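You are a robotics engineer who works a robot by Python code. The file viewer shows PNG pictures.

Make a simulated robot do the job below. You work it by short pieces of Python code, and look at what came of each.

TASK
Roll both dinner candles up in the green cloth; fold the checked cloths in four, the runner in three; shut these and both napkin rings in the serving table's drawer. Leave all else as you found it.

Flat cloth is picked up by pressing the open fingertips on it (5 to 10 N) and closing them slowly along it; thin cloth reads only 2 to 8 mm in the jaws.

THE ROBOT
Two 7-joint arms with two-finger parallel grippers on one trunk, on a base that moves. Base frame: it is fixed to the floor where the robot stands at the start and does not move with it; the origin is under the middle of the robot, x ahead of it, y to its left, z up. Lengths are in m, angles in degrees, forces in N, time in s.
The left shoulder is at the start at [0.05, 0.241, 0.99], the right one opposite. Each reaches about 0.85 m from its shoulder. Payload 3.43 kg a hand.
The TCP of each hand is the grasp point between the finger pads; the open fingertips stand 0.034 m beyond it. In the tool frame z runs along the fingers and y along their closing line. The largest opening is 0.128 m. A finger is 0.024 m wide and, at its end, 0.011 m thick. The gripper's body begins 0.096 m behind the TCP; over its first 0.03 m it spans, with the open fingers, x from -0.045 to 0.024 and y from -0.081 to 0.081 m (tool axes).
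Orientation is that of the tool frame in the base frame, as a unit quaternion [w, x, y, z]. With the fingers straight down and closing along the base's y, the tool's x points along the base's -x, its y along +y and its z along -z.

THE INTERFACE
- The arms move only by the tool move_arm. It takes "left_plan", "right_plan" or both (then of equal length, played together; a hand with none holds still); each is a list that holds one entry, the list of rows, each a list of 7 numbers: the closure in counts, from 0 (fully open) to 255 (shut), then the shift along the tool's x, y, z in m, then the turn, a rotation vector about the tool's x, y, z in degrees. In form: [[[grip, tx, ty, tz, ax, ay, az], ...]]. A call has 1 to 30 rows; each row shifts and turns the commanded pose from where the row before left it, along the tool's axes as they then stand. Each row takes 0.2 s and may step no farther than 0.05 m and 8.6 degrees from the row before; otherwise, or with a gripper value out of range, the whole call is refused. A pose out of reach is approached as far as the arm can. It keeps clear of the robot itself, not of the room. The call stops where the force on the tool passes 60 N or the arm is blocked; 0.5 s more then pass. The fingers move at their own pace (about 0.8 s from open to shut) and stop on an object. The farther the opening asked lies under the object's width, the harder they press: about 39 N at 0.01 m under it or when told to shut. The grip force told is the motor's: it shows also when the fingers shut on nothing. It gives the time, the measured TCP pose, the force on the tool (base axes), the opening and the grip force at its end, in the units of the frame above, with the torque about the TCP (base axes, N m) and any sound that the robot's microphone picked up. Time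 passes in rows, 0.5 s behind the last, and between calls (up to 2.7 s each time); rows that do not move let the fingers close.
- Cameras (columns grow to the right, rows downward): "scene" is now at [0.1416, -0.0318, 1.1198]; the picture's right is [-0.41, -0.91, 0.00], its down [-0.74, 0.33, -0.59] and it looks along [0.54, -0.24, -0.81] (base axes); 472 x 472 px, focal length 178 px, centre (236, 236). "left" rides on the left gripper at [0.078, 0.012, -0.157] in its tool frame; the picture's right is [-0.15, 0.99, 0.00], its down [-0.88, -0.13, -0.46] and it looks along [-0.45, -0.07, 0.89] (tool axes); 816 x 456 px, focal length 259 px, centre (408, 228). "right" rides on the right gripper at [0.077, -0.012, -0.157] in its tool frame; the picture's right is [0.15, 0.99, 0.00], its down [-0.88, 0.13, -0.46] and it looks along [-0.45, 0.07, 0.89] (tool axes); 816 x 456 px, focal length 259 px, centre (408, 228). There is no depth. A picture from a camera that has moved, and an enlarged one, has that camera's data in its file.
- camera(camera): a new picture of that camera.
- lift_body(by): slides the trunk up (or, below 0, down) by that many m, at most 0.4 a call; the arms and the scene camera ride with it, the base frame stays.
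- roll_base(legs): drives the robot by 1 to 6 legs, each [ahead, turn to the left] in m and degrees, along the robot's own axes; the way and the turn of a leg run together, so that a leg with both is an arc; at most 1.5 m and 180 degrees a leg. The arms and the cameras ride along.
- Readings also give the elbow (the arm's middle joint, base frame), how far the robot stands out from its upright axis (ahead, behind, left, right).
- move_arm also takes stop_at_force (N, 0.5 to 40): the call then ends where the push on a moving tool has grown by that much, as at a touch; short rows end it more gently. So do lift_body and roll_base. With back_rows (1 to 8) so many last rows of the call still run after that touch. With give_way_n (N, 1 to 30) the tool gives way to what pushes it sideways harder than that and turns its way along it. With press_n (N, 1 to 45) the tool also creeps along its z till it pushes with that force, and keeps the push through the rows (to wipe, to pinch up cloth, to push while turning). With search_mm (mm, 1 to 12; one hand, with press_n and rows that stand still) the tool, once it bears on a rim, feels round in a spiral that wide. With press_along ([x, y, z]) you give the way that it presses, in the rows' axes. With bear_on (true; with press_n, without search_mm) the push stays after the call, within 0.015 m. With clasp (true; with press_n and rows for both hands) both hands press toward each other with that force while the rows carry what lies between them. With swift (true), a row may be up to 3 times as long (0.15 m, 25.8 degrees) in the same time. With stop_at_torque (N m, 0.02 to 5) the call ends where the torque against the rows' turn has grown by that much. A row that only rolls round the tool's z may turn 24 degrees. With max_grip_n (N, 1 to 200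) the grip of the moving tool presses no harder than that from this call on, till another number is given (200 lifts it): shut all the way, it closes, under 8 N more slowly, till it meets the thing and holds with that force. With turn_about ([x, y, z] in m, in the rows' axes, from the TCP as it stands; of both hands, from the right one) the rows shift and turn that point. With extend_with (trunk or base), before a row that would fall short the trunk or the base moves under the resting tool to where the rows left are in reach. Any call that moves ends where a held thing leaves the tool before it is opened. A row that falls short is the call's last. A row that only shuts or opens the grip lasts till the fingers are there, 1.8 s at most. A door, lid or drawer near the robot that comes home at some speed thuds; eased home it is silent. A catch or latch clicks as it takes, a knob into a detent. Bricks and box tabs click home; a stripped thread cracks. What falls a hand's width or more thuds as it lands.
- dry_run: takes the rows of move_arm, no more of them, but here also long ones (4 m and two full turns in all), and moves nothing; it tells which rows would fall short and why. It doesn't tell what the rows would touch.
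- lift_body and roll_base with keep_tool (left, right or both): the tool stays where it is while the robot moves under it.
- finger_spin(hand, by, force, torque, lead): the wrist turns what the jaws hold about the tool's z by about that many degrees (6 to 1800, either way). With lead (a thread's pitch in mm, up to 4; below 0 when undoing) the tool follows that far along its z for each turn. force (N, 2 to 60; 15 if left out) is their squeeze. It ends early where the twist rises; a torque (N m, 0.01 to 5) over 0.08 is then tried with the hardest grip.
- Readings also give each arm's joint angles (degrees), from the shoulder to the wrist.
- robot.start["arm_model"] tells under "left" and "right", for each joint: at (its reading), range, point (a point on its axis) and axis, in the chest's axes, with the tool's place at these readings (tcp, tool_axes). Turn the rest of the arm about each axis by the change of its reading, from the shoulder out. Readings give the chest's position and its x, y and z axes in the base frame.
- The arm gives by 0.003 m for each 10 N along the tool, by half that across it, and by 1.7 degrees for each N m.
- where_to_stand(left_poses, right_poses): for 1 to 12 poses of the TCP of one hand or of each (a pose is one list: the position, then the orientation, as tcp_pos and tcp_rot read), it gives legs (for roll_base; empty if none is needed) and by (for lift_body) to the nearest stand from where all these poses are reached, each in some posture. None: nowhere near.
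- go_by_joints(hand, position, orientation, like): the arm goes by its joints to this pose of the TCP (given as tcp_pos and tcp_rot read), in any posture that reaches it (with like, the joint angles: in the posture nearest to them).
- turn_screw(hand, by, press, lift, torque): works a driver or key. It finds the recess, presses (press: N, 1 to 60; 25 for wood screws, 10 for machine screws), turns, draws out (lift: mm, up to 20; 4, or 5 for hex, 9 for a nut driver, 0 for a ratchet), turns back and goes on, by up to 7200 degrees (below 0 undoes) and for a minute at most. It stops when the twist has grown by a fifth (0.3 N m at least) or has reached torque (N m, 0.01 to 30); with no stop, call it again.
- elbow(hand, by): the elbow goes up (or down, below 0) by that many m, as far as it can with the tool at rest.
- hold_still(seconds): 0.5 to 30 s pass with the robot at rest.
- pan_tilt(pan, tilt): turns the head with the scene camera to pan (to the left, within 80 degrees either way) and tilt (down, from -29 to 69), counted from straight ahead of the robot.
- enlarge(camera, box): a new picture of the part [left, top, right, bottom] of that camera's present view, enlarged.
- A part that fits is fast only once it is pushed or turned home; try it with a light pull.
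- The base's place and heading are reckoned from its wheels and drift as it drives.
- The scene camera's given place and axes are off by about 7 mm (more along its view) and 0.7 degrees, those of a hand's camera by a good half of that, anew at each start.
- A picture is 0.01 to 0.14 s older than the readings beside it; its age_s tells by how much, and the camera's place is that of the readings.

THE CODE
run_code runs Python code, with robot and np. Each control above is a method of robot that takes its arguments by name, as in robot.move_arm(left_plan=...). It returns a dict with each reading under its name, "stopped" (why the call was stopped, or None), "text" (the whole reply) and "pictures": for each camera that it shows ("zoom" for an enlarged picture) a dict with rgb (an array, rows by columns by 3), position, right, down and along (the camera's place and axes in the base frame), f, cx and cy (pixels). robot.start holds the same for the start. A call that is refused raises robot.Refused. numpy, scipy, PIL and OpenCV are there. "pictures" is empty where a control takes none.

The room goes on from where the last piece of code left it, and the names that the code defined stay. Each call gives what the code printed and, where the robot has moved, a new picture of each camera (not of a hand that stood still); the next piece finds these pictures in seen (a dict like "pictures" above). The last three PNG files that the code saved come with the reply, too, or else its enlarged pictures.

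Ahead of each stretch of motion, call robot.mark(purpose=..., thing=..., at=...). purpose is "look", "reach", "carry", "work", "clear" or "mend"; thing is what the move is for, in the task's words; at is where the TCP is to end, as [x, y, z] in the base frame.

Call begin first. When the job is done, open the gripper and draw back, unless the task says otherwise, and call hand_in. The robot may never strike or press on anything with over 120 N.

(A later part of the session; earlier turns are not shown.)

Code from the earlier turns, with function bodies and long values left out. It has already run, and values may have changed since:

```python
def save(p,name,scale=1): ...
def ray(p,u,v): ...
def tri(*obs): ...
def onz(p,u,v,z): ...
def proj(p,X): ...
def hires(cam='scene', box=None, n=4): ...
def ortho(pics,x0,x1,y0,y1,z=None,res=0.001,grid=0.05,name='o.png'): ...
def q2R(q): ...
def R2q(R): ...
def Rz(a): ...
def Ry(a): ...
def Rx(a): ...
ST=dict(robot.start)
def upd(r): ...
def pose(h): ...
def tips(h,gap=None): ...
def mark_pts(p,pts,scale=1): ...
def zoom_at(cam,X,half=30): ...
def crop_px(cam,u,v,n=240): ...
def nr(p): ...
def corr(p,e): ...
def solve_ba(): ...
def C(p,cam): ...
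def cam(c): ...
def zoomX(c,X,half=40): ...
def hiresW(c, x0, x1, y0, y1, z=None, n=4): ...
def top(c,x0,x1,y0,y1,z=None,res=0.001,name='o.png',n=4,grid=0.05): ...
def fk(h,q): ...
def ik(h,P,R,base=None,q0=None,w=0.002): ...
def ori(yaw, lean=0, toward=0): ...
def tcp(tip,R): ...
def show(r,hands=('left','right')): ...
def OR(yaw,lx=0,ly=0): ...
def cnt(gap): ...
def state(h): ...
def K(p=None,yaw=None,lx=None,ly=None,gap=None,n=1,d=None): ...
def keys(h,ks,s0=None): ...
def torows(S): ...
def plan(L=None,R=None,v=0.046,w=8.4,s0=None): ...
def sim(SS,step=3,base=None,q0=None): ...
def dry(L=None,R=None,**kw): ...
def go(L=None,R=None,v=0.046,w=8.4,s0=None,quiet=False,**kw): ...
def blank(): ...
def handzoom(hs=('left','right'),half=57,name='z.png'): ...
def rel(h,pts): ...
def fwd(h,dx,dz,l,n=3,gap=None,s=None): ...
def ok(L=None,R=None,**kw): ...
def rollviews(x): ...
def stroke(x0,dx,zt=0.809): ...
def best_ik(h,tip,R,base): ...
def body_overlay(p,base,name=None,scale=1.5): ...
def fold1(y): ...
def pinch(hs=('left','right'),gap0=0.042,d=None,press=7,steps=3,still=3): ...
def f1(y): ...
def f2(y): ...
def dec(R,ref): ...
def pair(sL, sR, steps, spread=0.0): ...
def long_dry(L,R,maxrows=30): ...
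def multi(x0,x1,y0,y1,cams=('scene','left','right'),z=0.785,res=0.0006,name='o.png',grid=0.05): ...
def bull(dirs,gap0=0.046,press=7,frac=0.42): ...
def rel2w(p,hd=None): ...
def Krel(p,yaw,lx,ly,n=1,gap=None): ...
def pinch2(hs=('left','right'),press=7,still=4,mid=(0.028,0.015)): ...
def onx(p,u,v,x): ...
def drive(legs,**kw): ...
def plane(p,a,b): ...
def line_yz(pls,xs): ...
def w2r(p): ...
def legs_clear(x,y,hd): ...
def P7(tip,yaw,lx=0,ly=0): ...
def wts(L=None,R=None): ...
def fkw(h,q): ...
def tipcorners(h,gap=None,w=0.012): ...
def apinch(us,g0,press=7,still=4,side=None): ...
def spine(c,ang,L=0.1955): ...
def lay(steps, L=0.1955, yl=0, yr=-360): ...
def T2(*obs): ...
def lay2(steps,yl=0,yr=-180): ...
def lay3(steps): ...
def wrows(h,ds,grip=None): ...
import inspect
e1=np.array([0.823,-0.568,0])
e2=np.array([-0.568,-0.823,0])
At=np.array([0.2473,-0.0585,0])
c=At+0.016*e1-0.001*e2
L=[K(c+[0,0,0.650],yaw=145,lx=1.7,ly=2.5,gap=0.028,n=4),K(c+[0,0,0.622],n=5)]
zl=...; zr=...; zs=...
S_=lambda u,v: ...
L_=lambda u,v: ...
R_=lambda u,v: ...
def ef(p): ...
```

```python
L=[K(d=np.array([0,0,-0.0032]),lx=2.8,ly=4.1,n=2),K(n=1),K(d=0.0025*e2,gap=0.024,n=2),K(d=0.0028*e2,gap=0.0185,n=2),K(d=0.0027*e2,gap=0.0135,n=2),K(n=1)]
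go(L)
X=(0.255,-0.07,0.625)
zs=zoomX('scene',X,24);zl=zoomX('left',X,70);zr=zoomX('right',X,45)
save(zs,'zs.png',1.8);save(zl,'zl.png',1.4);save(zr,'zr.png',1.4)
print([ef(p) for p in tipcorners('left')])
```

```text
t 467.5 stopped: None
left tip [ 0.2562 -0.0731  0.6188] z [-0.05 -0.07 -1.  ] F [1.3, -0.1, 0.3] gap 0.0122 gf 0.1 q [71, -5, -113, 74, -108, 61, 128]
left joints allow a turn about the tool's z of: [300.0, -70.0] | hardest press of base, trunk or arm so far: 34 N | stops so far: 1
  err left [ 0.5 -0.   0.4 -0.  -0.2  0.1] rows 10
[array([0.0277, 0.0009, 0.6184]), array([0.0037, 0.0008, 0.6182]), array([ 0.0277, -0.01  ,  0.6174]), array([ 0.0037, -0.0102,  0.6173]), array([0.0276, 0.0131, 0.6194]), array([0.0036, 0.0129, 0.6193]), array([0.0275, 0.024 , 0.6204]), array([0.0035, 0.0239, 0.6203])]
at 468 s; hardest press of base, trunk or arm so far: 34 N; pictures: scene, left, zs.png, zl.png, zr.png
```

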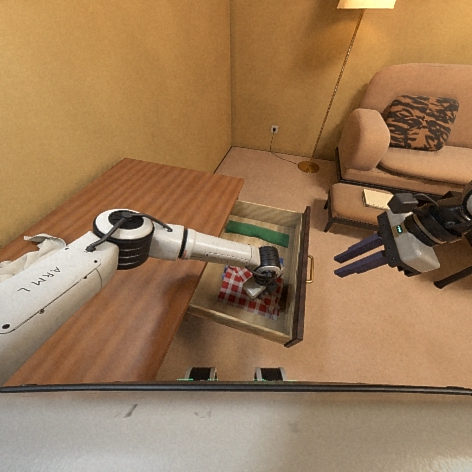

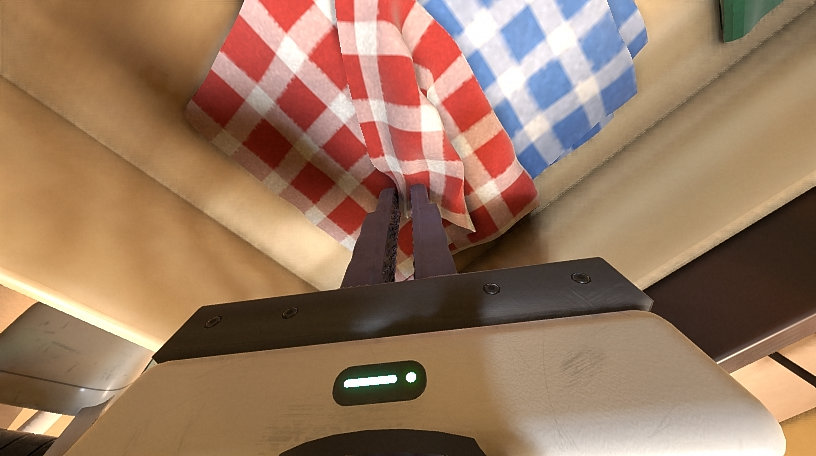

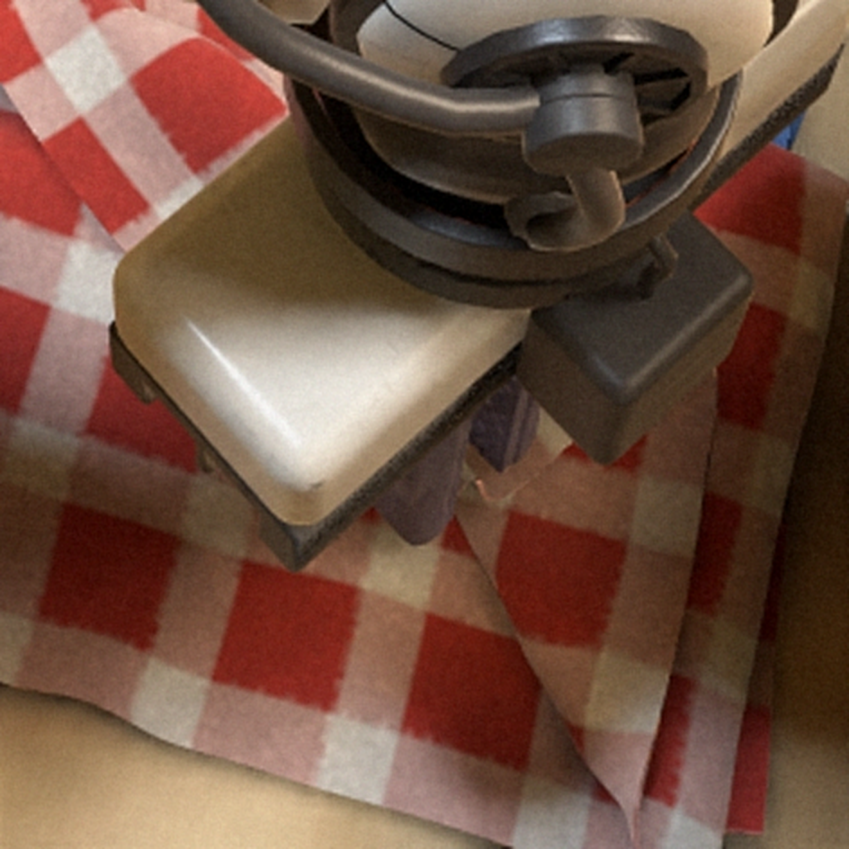

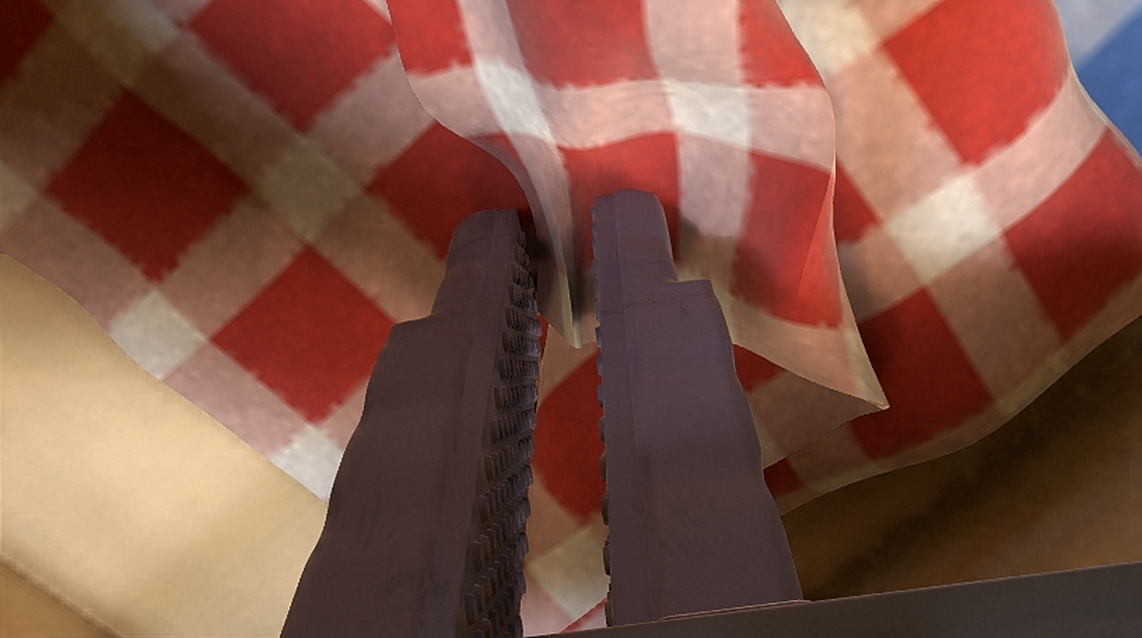

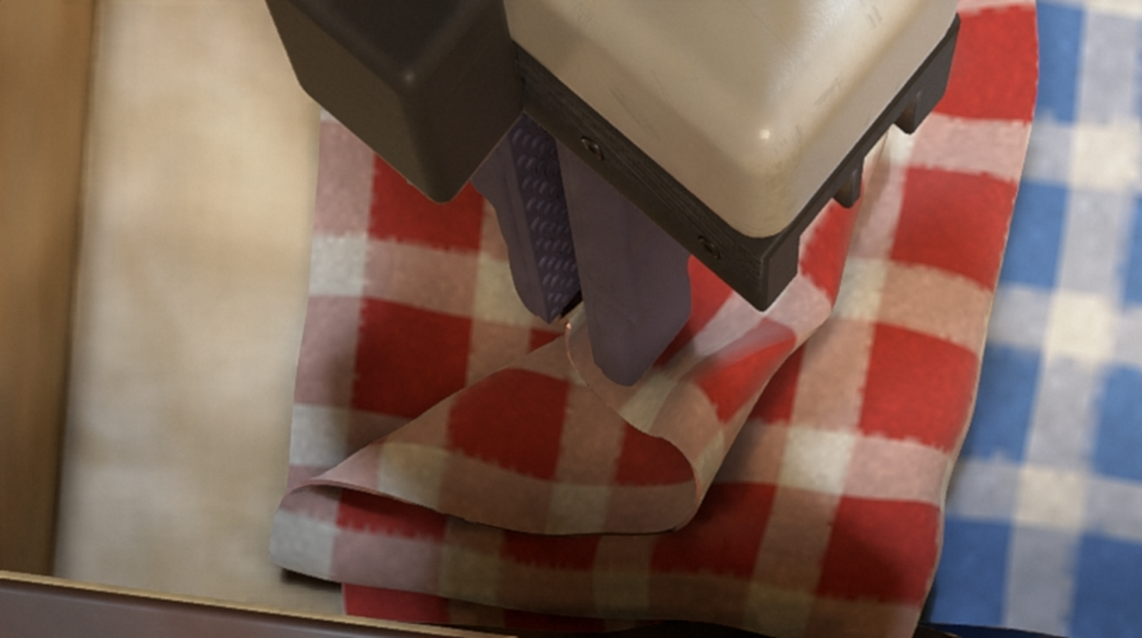

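```python
print(ef(T2(L_(578,346),R_(568,325),S_(477,481))[0]))
r=go([K(d=np.array([0,0,0.0005])-0.001*e2,gap=0.0,n=1),K(n=3)])
g=ST['left_finger_gap']
if g>0.001:
    go([K(d=np.array([0.018,0.008,0.02]),yaw=138,lx=0,ly=0,n=4)])
X=(0.27,-0.07,0.63)
zs=zoomX('scene',X,34);zl=zoomX('left',X,110);zr=zoomX('right',X,65)
save(zs,'zs.png',1.8);save(zl,'zl.png',1.4);save(zr,'zr.png',1.4)
```

```text
[0.0025 0.0062 0.6283]
t 468.7 stopped: None
left tip [ 0.2567 -0.0721  0.6191] z [-0.05 -0.07 -1.  ] F [0.8, -0.4, -0.6] gap 0.0022 gf 38.9 q [71, -5, -113, 75, -108, 61, 128]
left joints allow a turn about the tool's z of: [300.0, -70.0] | hardest press of base, trunk or arm so far: 34 N | stops so far: 1
  err left [-0.1  0.2 -0.2 -0.1  0.  -0. ] rows 4
t 469.9 stopped: None
left tip [ 0.2747 -0.0644  0.6394] z [-0.  0. -1.] F [0.8, -0.1, -1.2] gap 0.0022 gf 39.3 q [74, -4, -113, 75, -101, 66, 118]
left joints allow a turn about the tool's z of: [290.0, -80.0] | hardest press of base, trunk or arm so far: 34 N | stops so far: 1
  err left [-0.1 -0.3  0.3  0.2  0.1 -0.1] rows 4
at 470 s; hardest press of base, trunk or arm so far: 34 N; pictures: scene, left, zs.png, zl.png, zr.png
```

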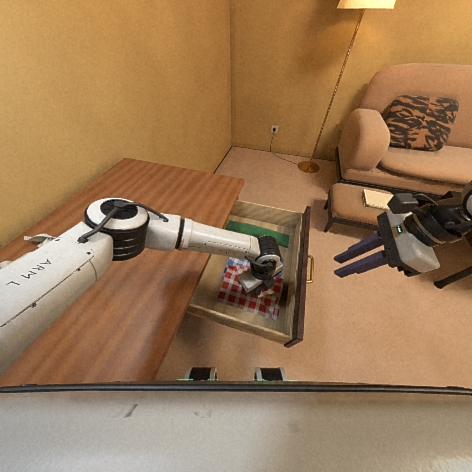

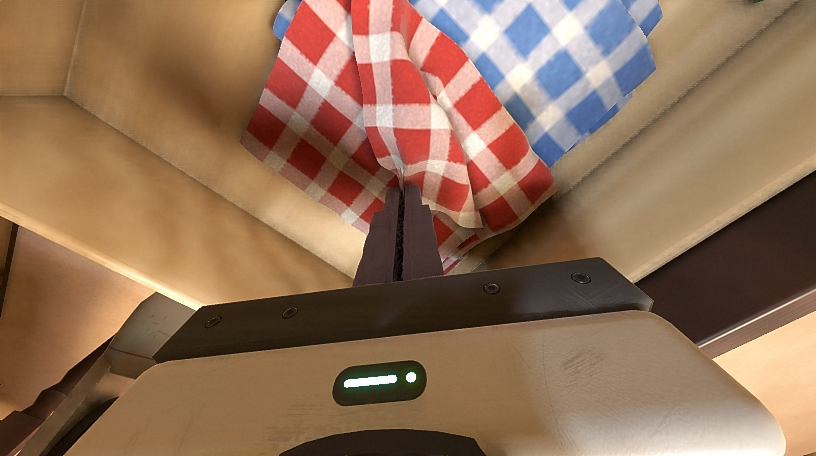

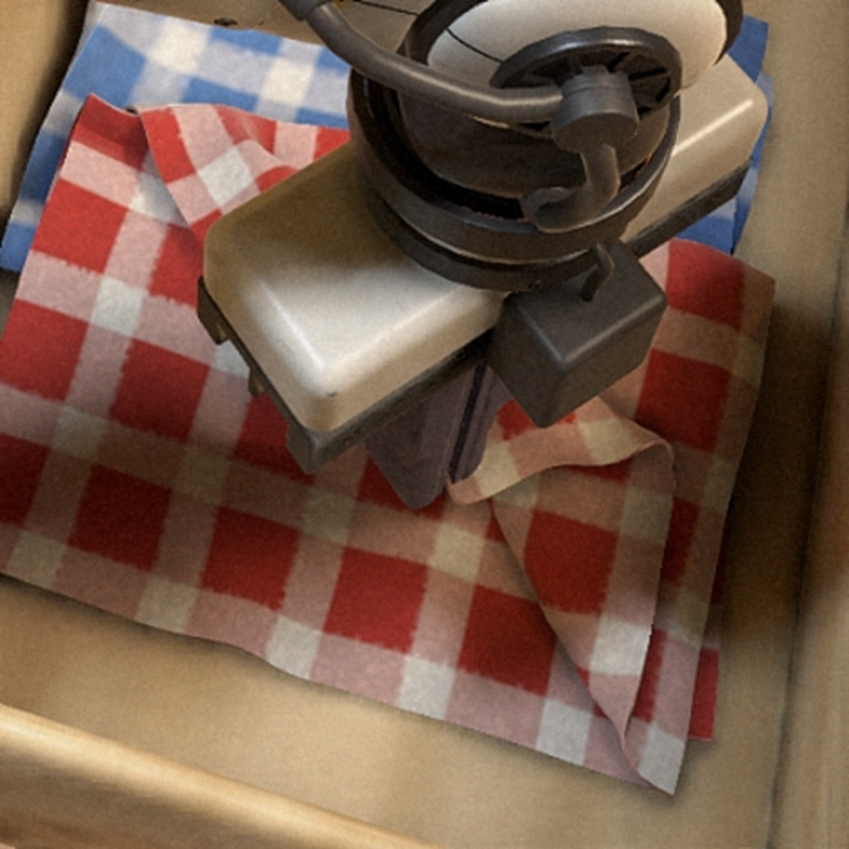

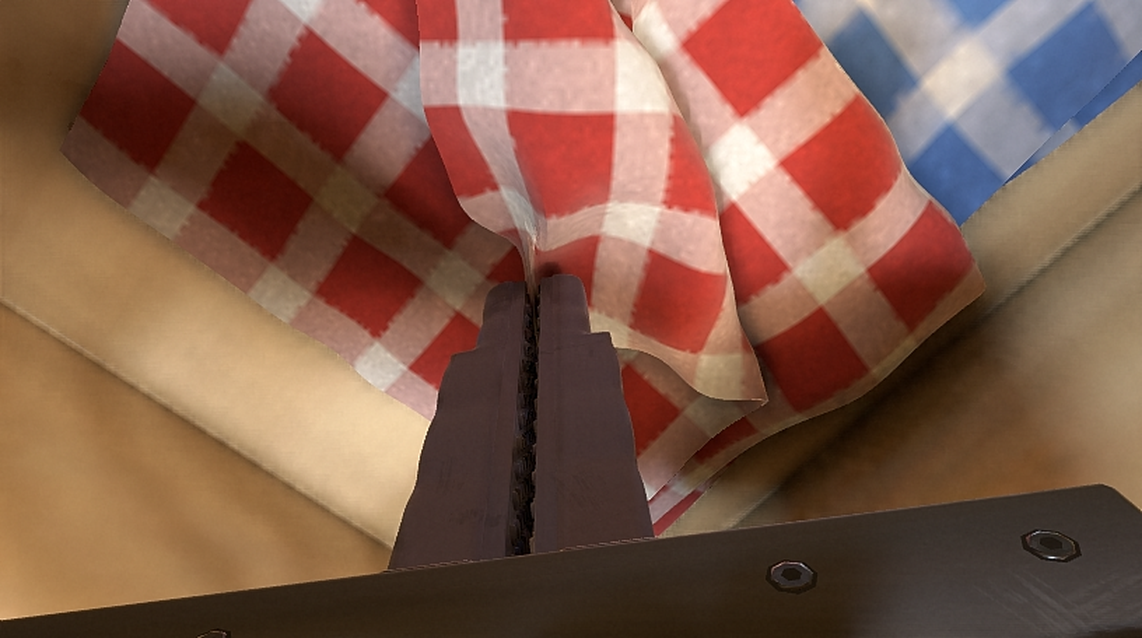

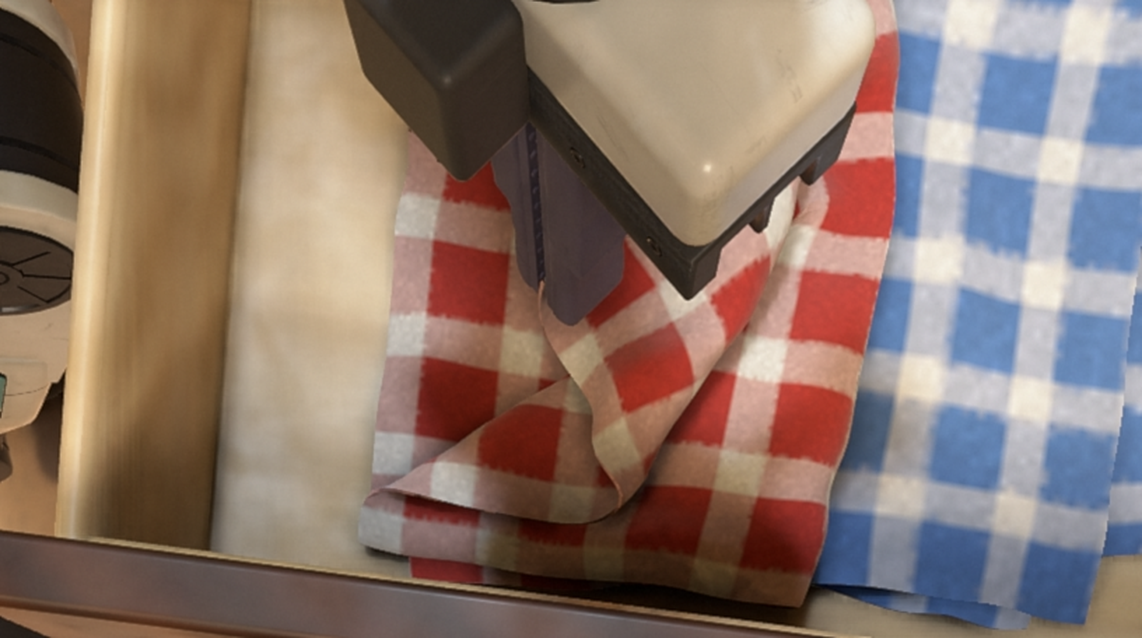

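```python
L=[K((0.325,-0.036,0.648),yaw=113,lx=-9,ly=0,n=5),K((0.371,-0.023,0.634),yaw=90,lx=-19,n=6)]
if ok(L):
    robot.mark(purpose='mend',thing="red checked cloth's top corner",at=[0.36,-0.023,0.666])
    go(L)
    X=(0.31,-0.06,0.62)
    zs=zoomX('scene',X,42);zl=cam('left');zr=zoomX('right',X,90)
    save(zs,'zs.png',1.8);save(zl,'zl.png',1.4);save(zr,'zr.png',1.4)
```

```text
t 472.6 stopped: None
left tip [ 0.3706 -0.0226  0.6334] z [ 0.32  0.   -0.95] F [0.2, 0.1, -0.7] gap 0.0022 gf 39.1 q [79, -5, -124, 84, -102, 75, 82]
left joints allow a turn about the tool's z of: [250.0, -90.0] | hardest press of base, trunk or arm so far: 34 N | stops so far: 1
  err left [-0.4  0.4 -0.6  0.2  0.  -0.1] rows 11
at 473 s; hardest press of base, trunk or arm so far: 34 N; pictures: scene, left, zs.png, zl.png, zr.png
```

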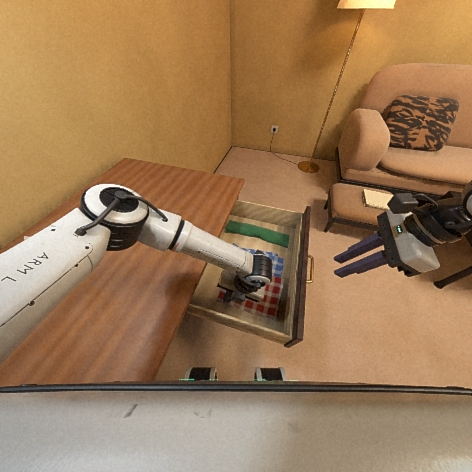

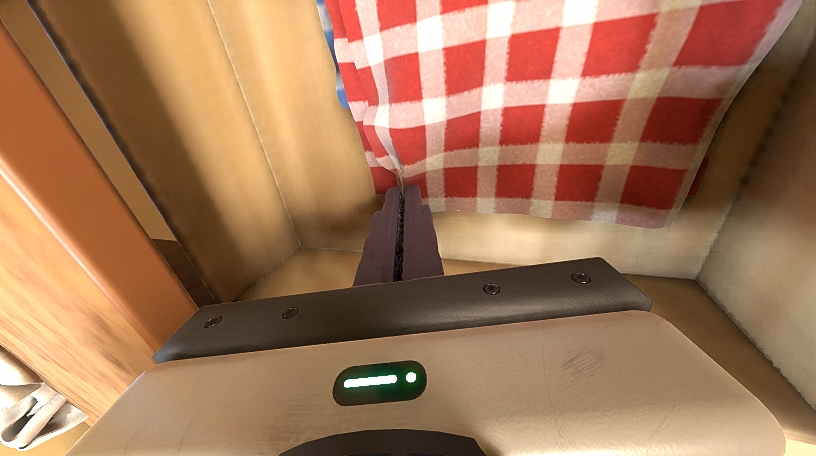

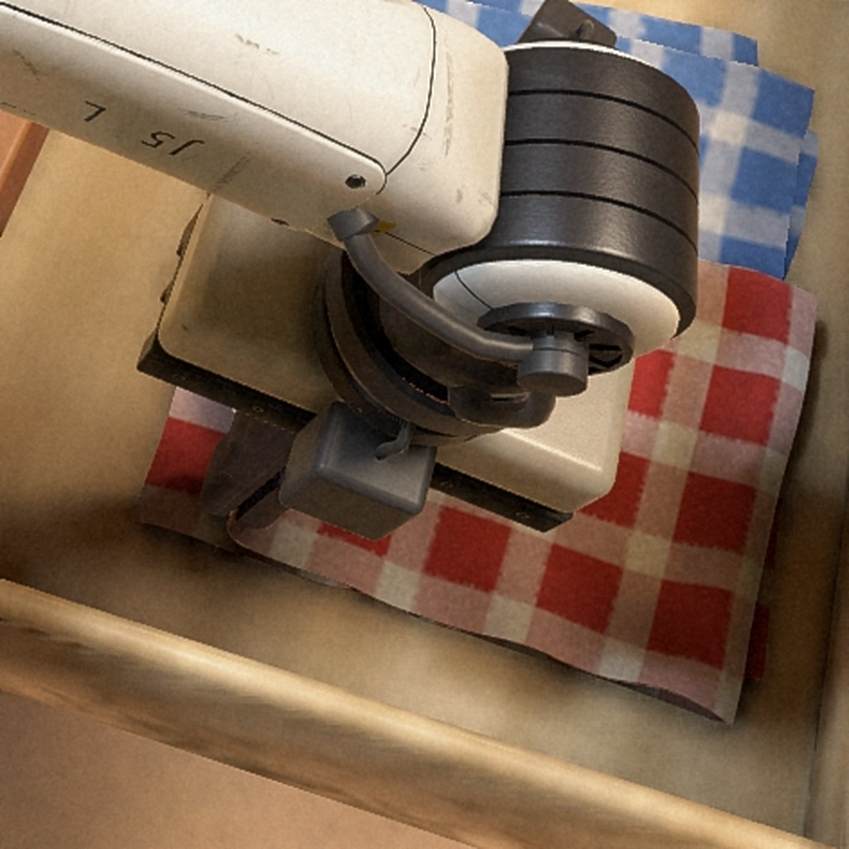

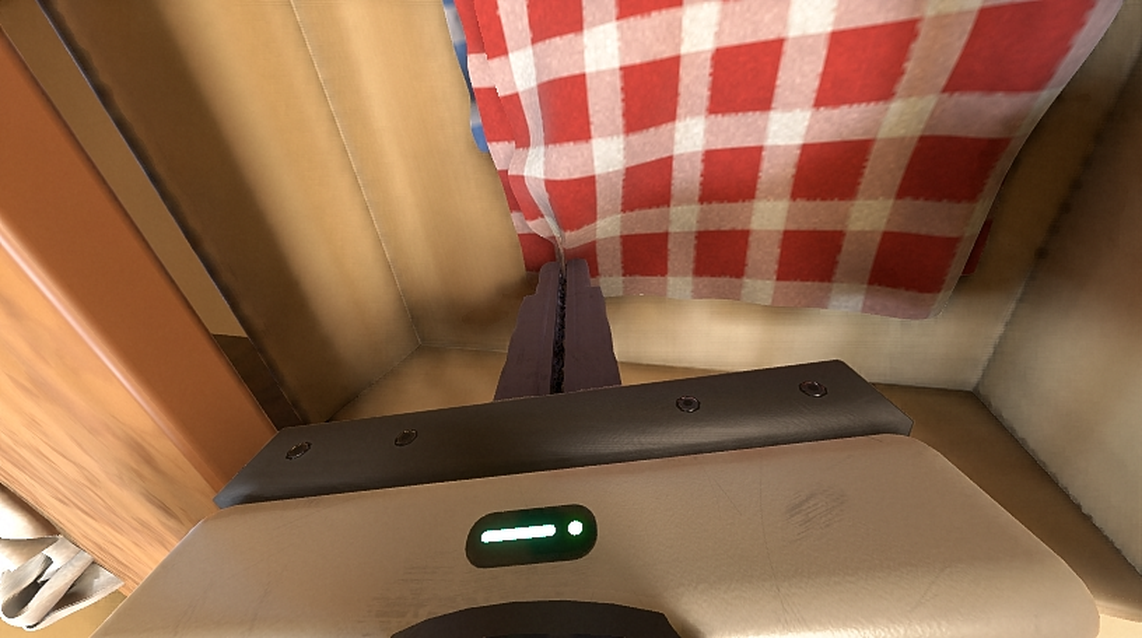

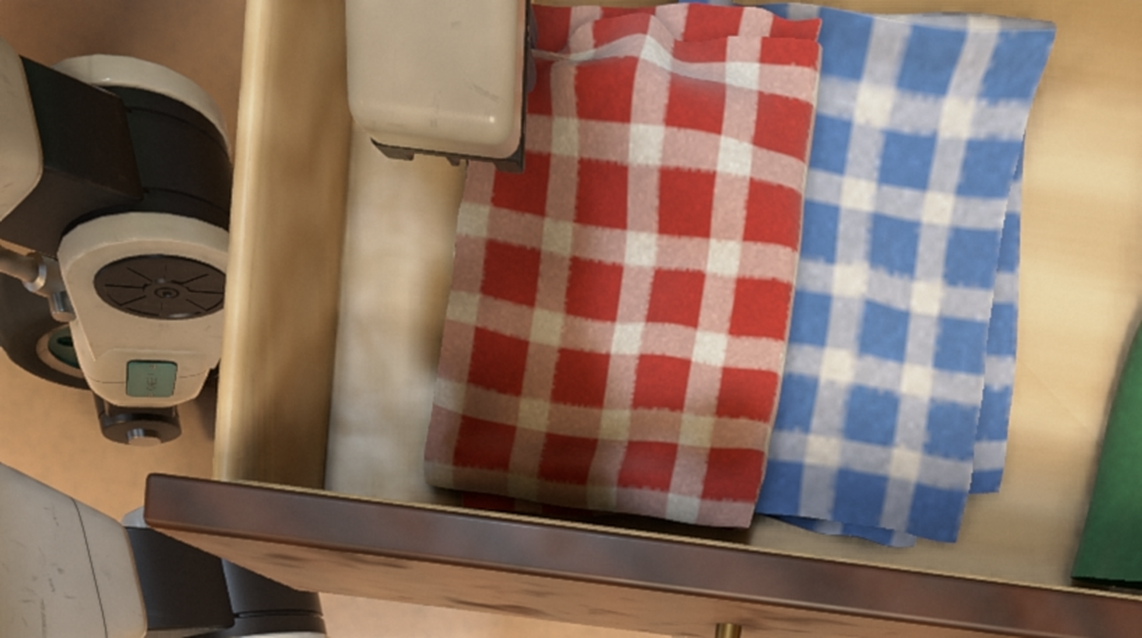

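```python
L=[K((0.379,-0.022,0.627),lx=-22,n=2),K((0.376,-0.022,0.6195),n=2),K((0.373,-0.022,0.6205),gap=0.014,n=2),K((0.371,-0.022,0.626),gap=0.03,n=2),K((0.345,-0.02,0.69),n=3),K((0.33,-0.01,0.78),lx=-12,n=3)]
if ok(L):
    go(L)
    multi(0.14,0.46,-0.30,0.08,cams=('scene','left'),z=0.62,res=0.0005)
    zl=zoomX('left',(0.37,-0.04,0.62),70);save(zl,'zl.png',1.4)
    zs=zoomX('scene',(0.37,-0.04,0.62),24);save(zs,'zs.png',1.8)
```

```text
t 476.0 stopped: None
left tip [ 0.3301 -0.0099  0.7806] z [ 0.21 -0.   -0.98] F [1.1, 0.8, -2.1] gap 0.0303 gf 0.0 q [93, 1, -108, 101, -92, 84, 85]
left joints allow a turn about the tool's z of: [250.0, -90.0] | hardest press of base, trunk or arm so far: 34 N | stops so far: 1
  err left [ 0.1  0.1  0.6  0.1 -0.1  0.2] rows 14
at 476 s; hardest press of base, trunk or arm so far: 34 N; pictures: scene, left, o.png, zl.png, zs.png
```

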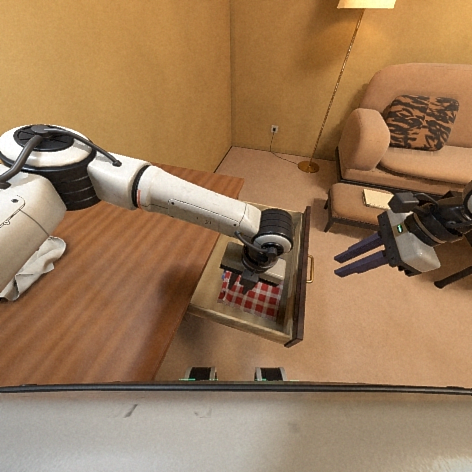

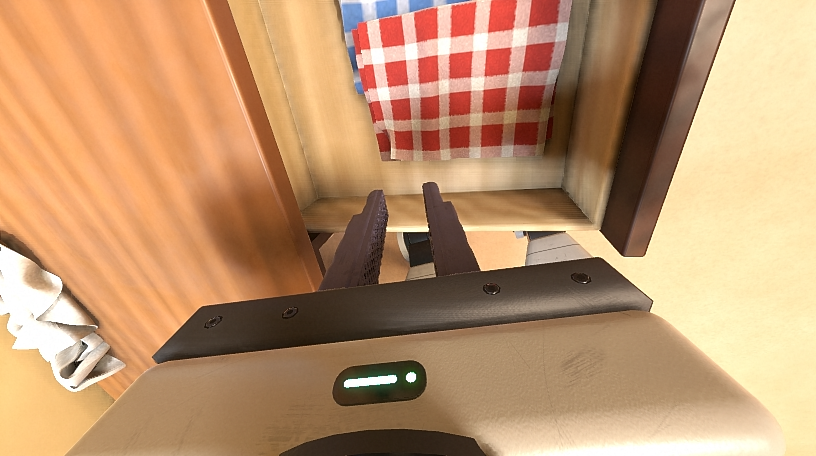

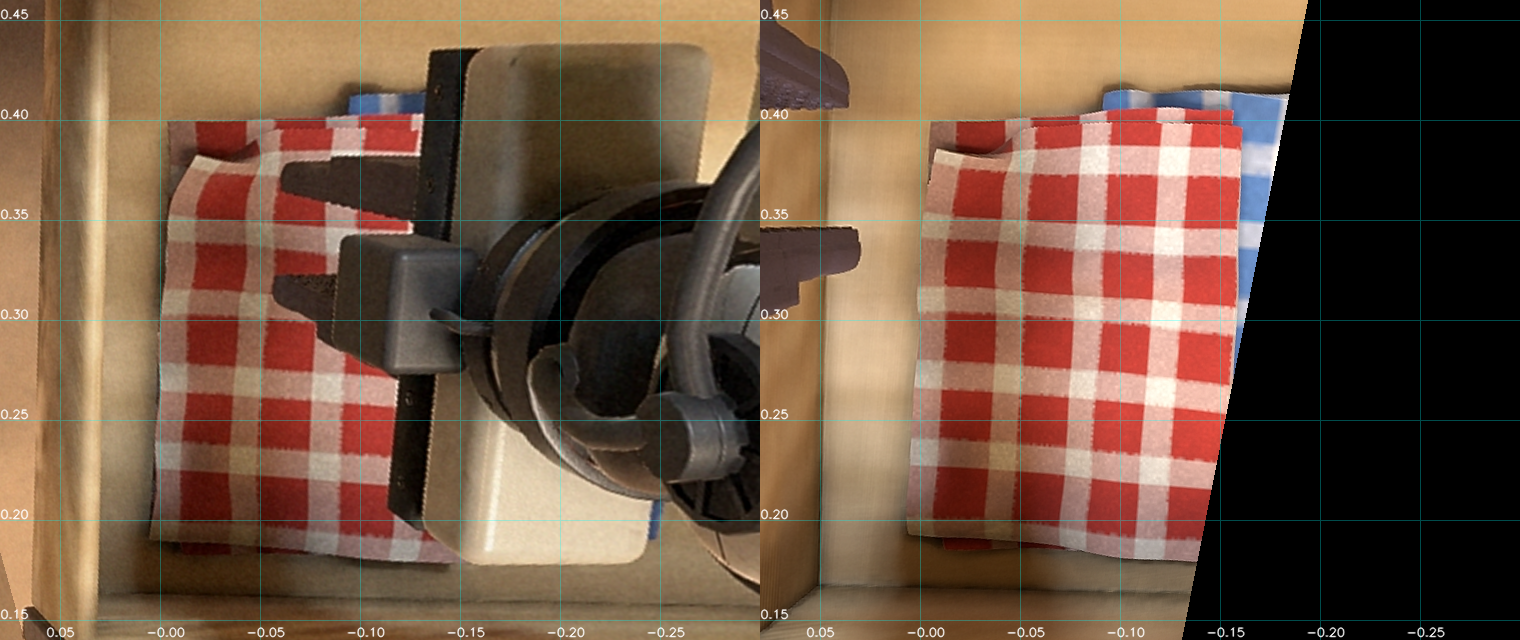

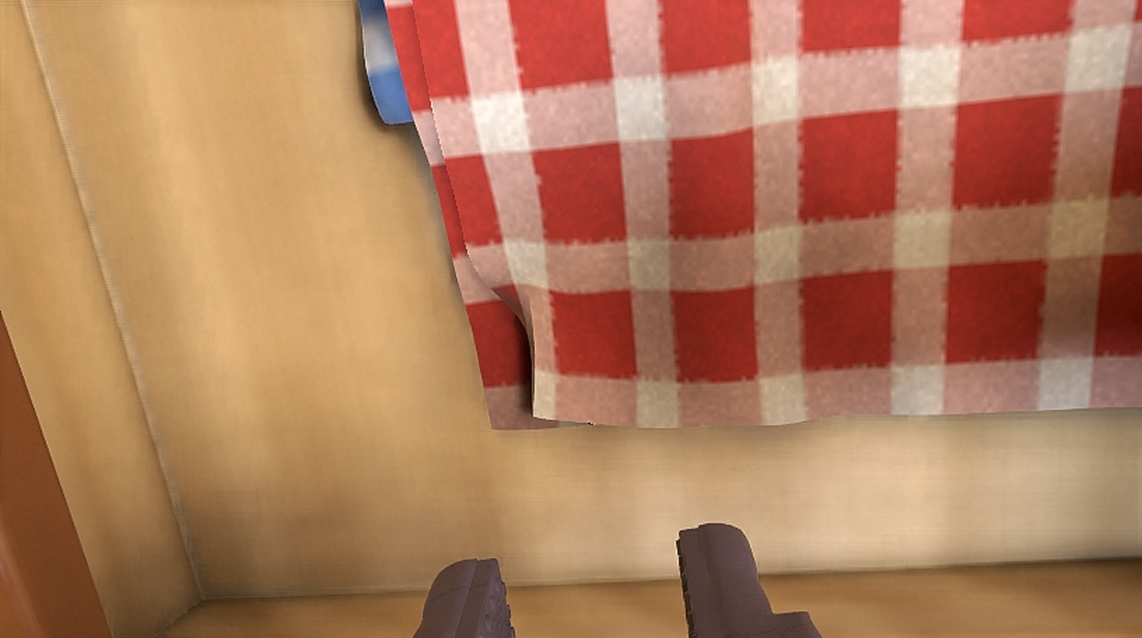

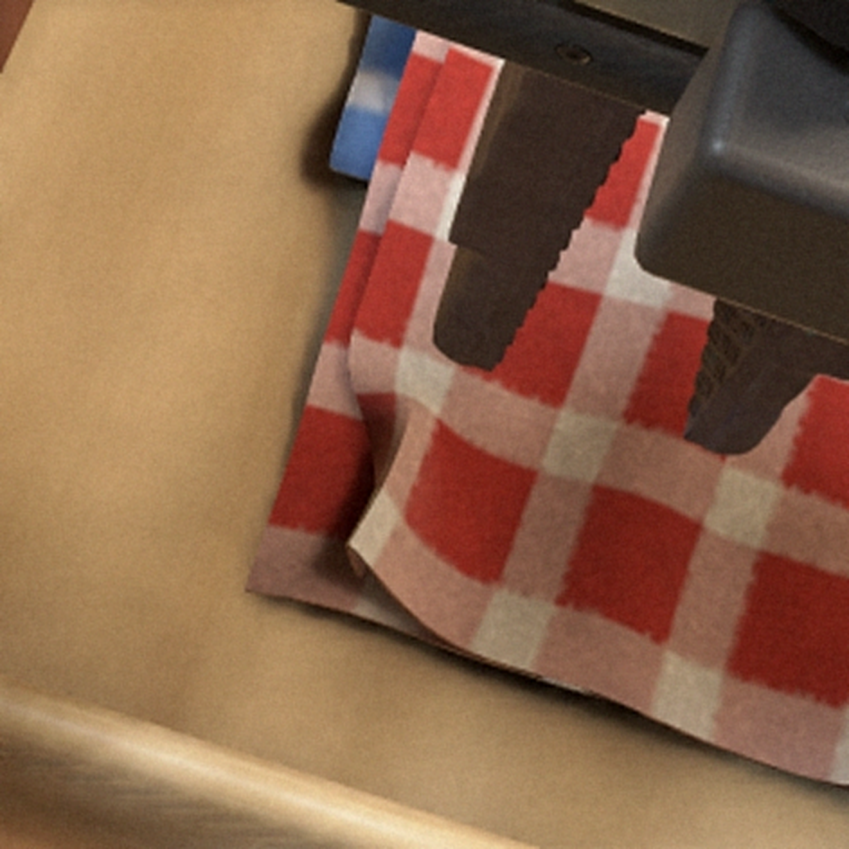

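```python
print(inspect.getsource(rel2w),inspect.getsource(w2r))
print(ST['trunk travel'] if 'trunk travel' in ST else [k for k in ST])
bx,by,hd=ST['robot x, y, heading']
def rw(a,l,z):
    bx,by,hd=ST['robot x, y, heading'];c,s=np.cos(np.radians(hd)),np.sin(np.radians(hd))
    return np.array([bx+a*c-l*s,by+a*s+l*c,z])
def lean_rel(back,left=0):
    hd=np.radians(ST['robot x, y, heading'][2]);v=np.array([np.cos(hd),np.sin(hd)])*-back+np.array([-np.sin(hd),np.cos(hd)])*left
    return dict(lx=float(v[0]),ly=float(v[1]))
L=[K((0.35,0.0,0.86),n=3),K(rw(0.47,0.22,0.99),yaw=hd+120,**lean_rel(28),n=7)]
R=[K(d=np.array([0,0,0.03]),n=3),K(rw(0.47,-0.24,0.99),yaw=hd-110,**lean_rel(28),n=7)]
print(ok(L,R), rw(0.47,0.22,0.99), rw(0.47,-0.24,0.99))
```

```text
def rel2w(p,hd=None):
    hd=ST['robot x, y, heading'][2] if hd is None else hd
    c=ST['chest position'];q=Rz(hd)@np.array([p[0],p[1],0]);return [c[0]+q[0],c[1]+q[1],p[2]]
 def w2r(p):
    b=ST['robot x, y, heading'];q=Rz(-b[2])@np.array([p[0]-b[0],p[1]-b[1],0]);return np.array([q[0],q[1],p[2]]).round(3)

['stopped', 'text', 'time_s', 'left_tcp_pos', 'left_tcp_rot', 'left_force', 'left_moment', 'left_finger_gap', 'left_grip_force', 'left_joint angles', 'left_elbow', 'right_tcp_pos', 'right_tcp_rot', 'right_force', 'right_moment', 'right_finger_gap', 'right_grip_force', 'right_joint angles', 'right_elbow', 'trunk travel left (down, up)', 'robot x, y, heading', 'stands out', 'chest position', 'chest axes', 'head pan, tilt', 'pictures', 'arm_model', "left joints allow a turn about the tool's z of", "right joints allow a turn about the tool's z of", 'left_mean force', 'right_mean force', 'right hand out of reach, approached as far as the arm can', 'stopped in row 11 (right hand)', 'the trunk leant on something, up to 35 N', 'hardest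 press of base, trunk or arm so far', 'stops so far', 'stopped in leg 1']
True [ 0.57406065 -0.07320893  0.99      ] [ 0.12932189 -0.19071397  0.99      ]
at 476 s; hardest press of base, trunk or arm so far: 34 N; pictures: scene
```

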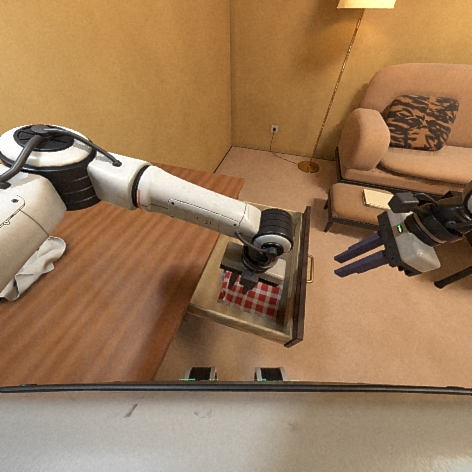

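```python
robot.mark(purpose='reach',thing='runner',at=[0.74,0.43,1.02])
go(L,R)
r=drive([[0,62]])
print(state('left').round(3),state('right').round(3),ST['trunk travel left (down, up)'])
X=(0.96,0.15,0.79)
zs=zoomX('scene',X,62);zl=zoomX('left',X,150);zr=zoomX('right',X,150)
save(zs,'zs.png',2.4);save(zl,'zl.png',1.6);save(zr,'zr.png',1.6)
```

```text
t 478.8 stopped: None
left tip [ 0.5747 -0.0737  0.9896] z [ 0.12 -0.46 -0.88] F [-0.2, 0.4, -0.1] gap 0.0303 gf 0.2 q [110, 58, -92, 126, -98, 85, 9]
right tip [ 0.1295 -0.191   0.9901] z [ 0.12 -0.45 -0.88] F [-1.2, -0.7, -1.8] gap 0.0303 gf 0.1 q [92, 60, -71, 127, -102, 94, -6]
left joints allow a turn about the tool's z of: [180.0, -160.0] | right joints allow a turn about the tool's z of: [180.0, -160.0] | hardest press of base, trunk or arm so far: 34 N | stops so far: 1
  err left [ 0.7 -0.5 -0.4 -0.2  0.2  0.1] rows 11
  err right [ 0.2 -0.3  0.1 -0.1 -0.   0. ] rows 11
t 481.9 stopped: None
hardest press of base, trunk or arm so far: 34 N | stops so far: 1
[0.2438, 0.3241, -12.1] [0.2416, 0.3256, 1.1284] [0.5, 0.28, 0.55, 0.57]
[  0.749   0.44    0.989 107.442 -27.428   6.061 195.   ] [ 6.51000e-01 -9.00000e-03  9.89000e-01 -1.22327e+02 -2.73290e+01
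  5.96100e+00  1.95000e+02] [-0.3, 0.101]
at 482 s; hardest press of base, trunk or arm so far: 34 N; pictures: scene, right, left, zs.png, zl.png, zr.png
```

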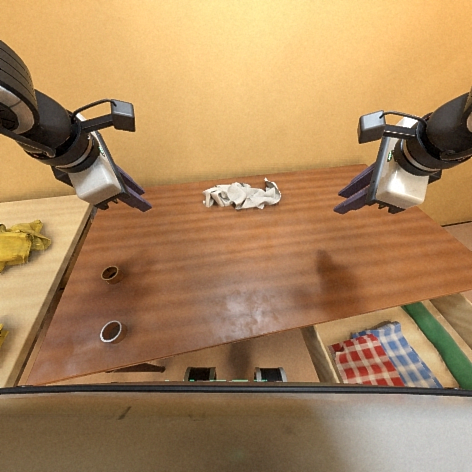

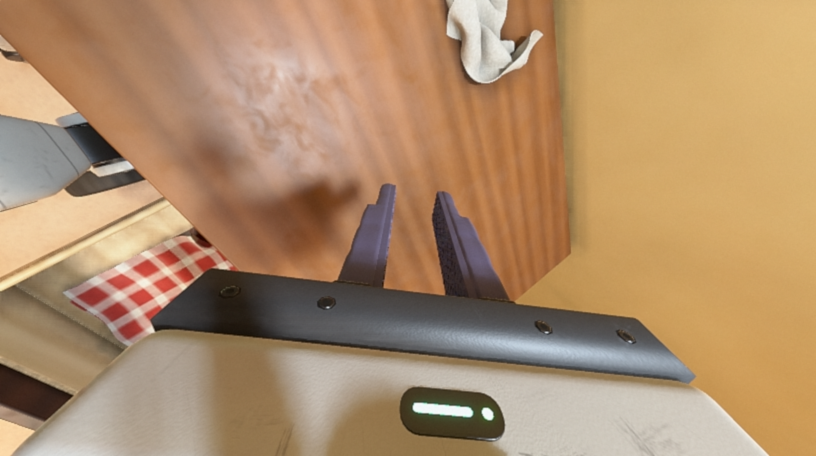

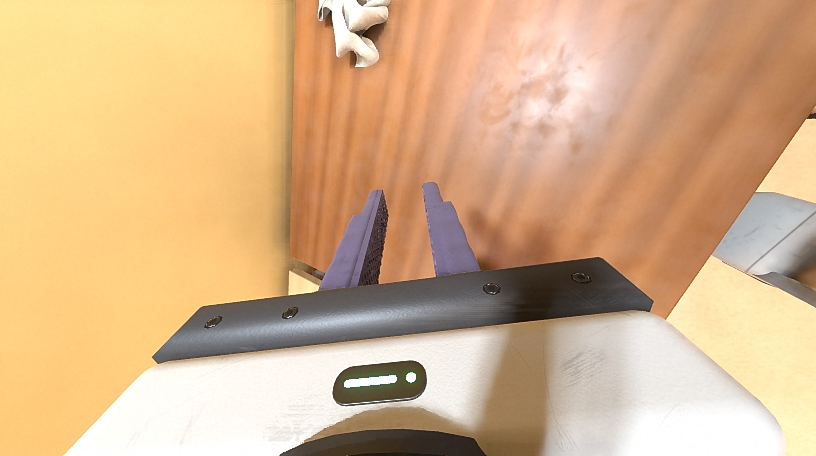

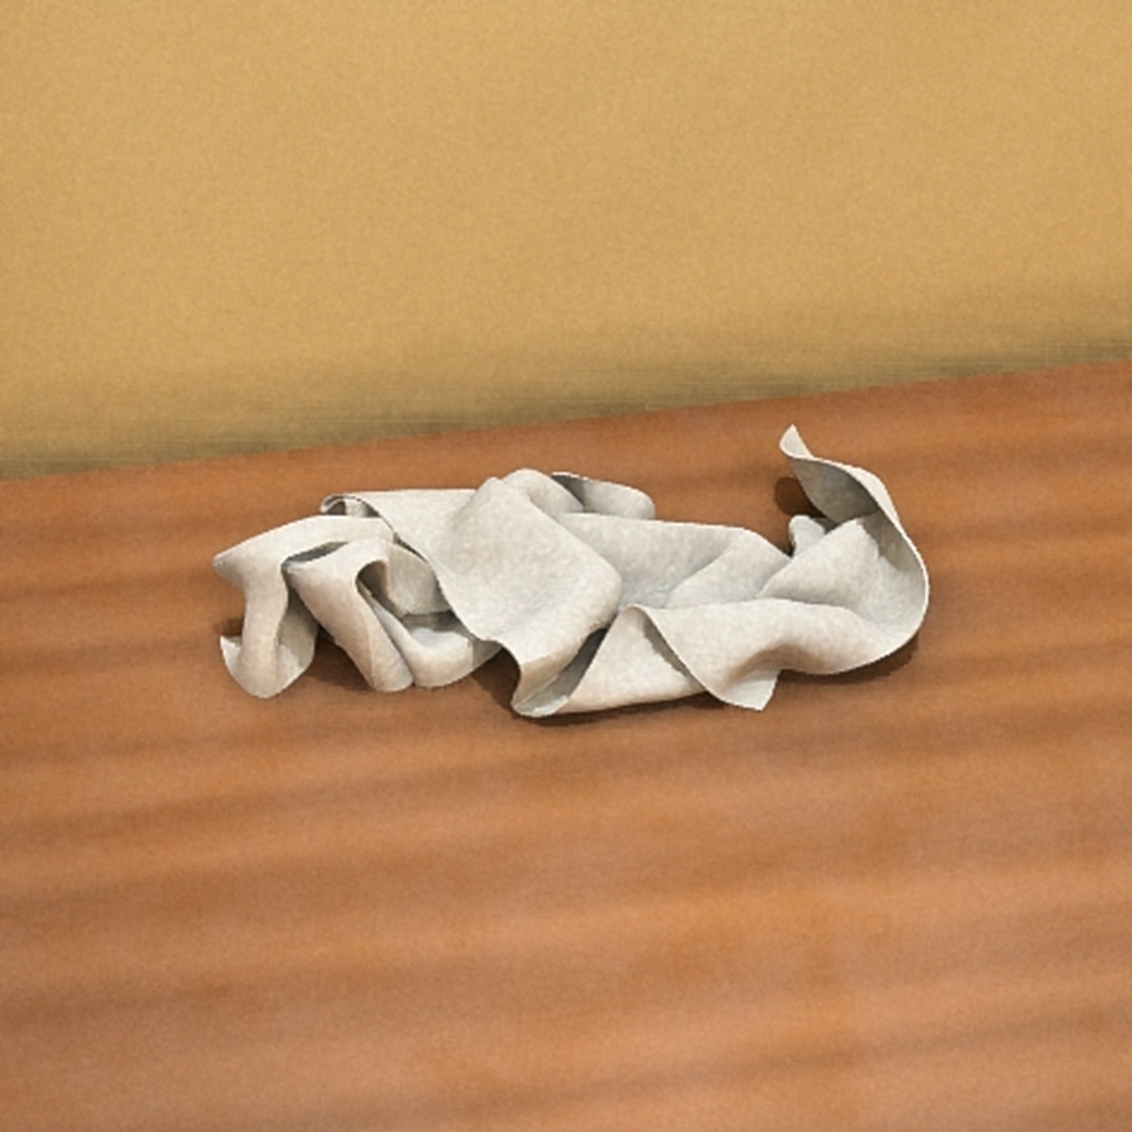

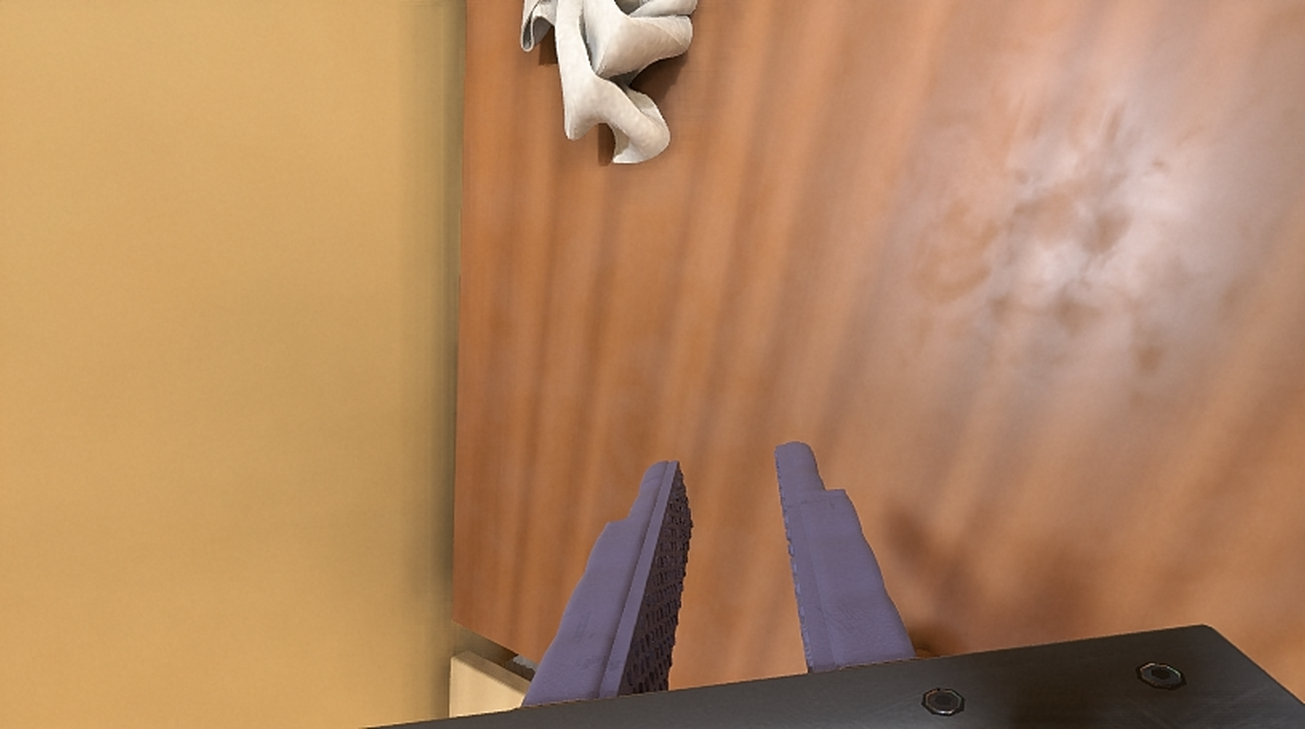

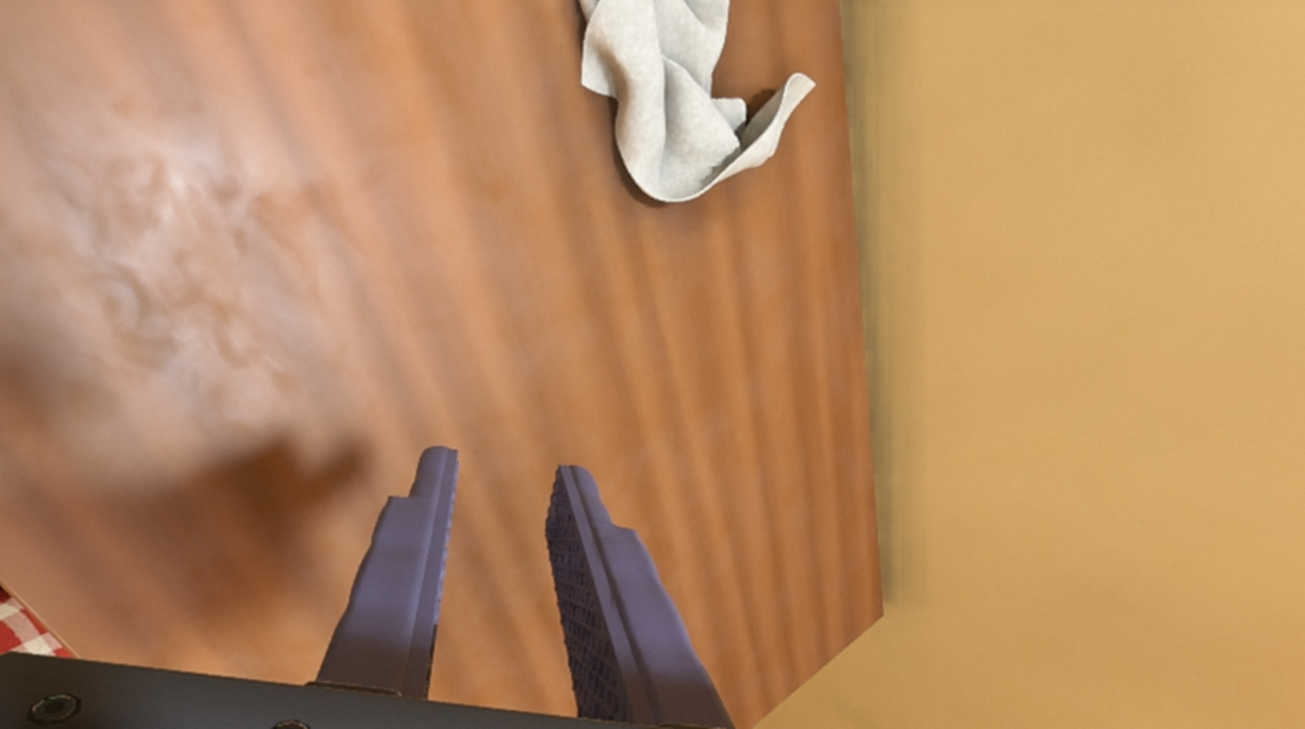

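```python
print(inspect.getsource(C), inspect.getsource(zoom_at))
def enl(c,box): return C(robot.enlarge(camera=c,box=[int(v) for v in box])['pictures']['zoom'],c)
zs=enl('scene',[198,155,288,245]);save(zs,'zs.png',3)
zr=enl('right',[420,0,580,90]);save(zr,'zr.png',1.8)
zl=enl('left',[280,0,440,90]);save(zl,'zl.png',1.8)
print([np.asarray(z['rgb']).shape for z in (zs,zl,zr)])
```

```text
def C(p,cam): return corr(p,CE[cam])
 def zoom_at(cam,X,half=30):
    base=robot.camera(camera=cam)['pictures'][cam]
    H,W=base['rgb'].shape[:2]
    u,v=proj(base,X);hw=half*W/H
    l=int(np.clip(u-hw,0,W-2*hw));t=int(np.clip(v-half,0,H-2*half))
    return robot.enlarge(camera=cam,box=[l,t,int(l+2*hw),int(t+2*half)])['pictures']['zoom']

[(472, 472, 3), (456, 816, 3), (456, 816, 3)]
at 482 s; hardest press of base, trunk or arm so far: 34 N; pictures: zs.png, zr.png, zl.png
```

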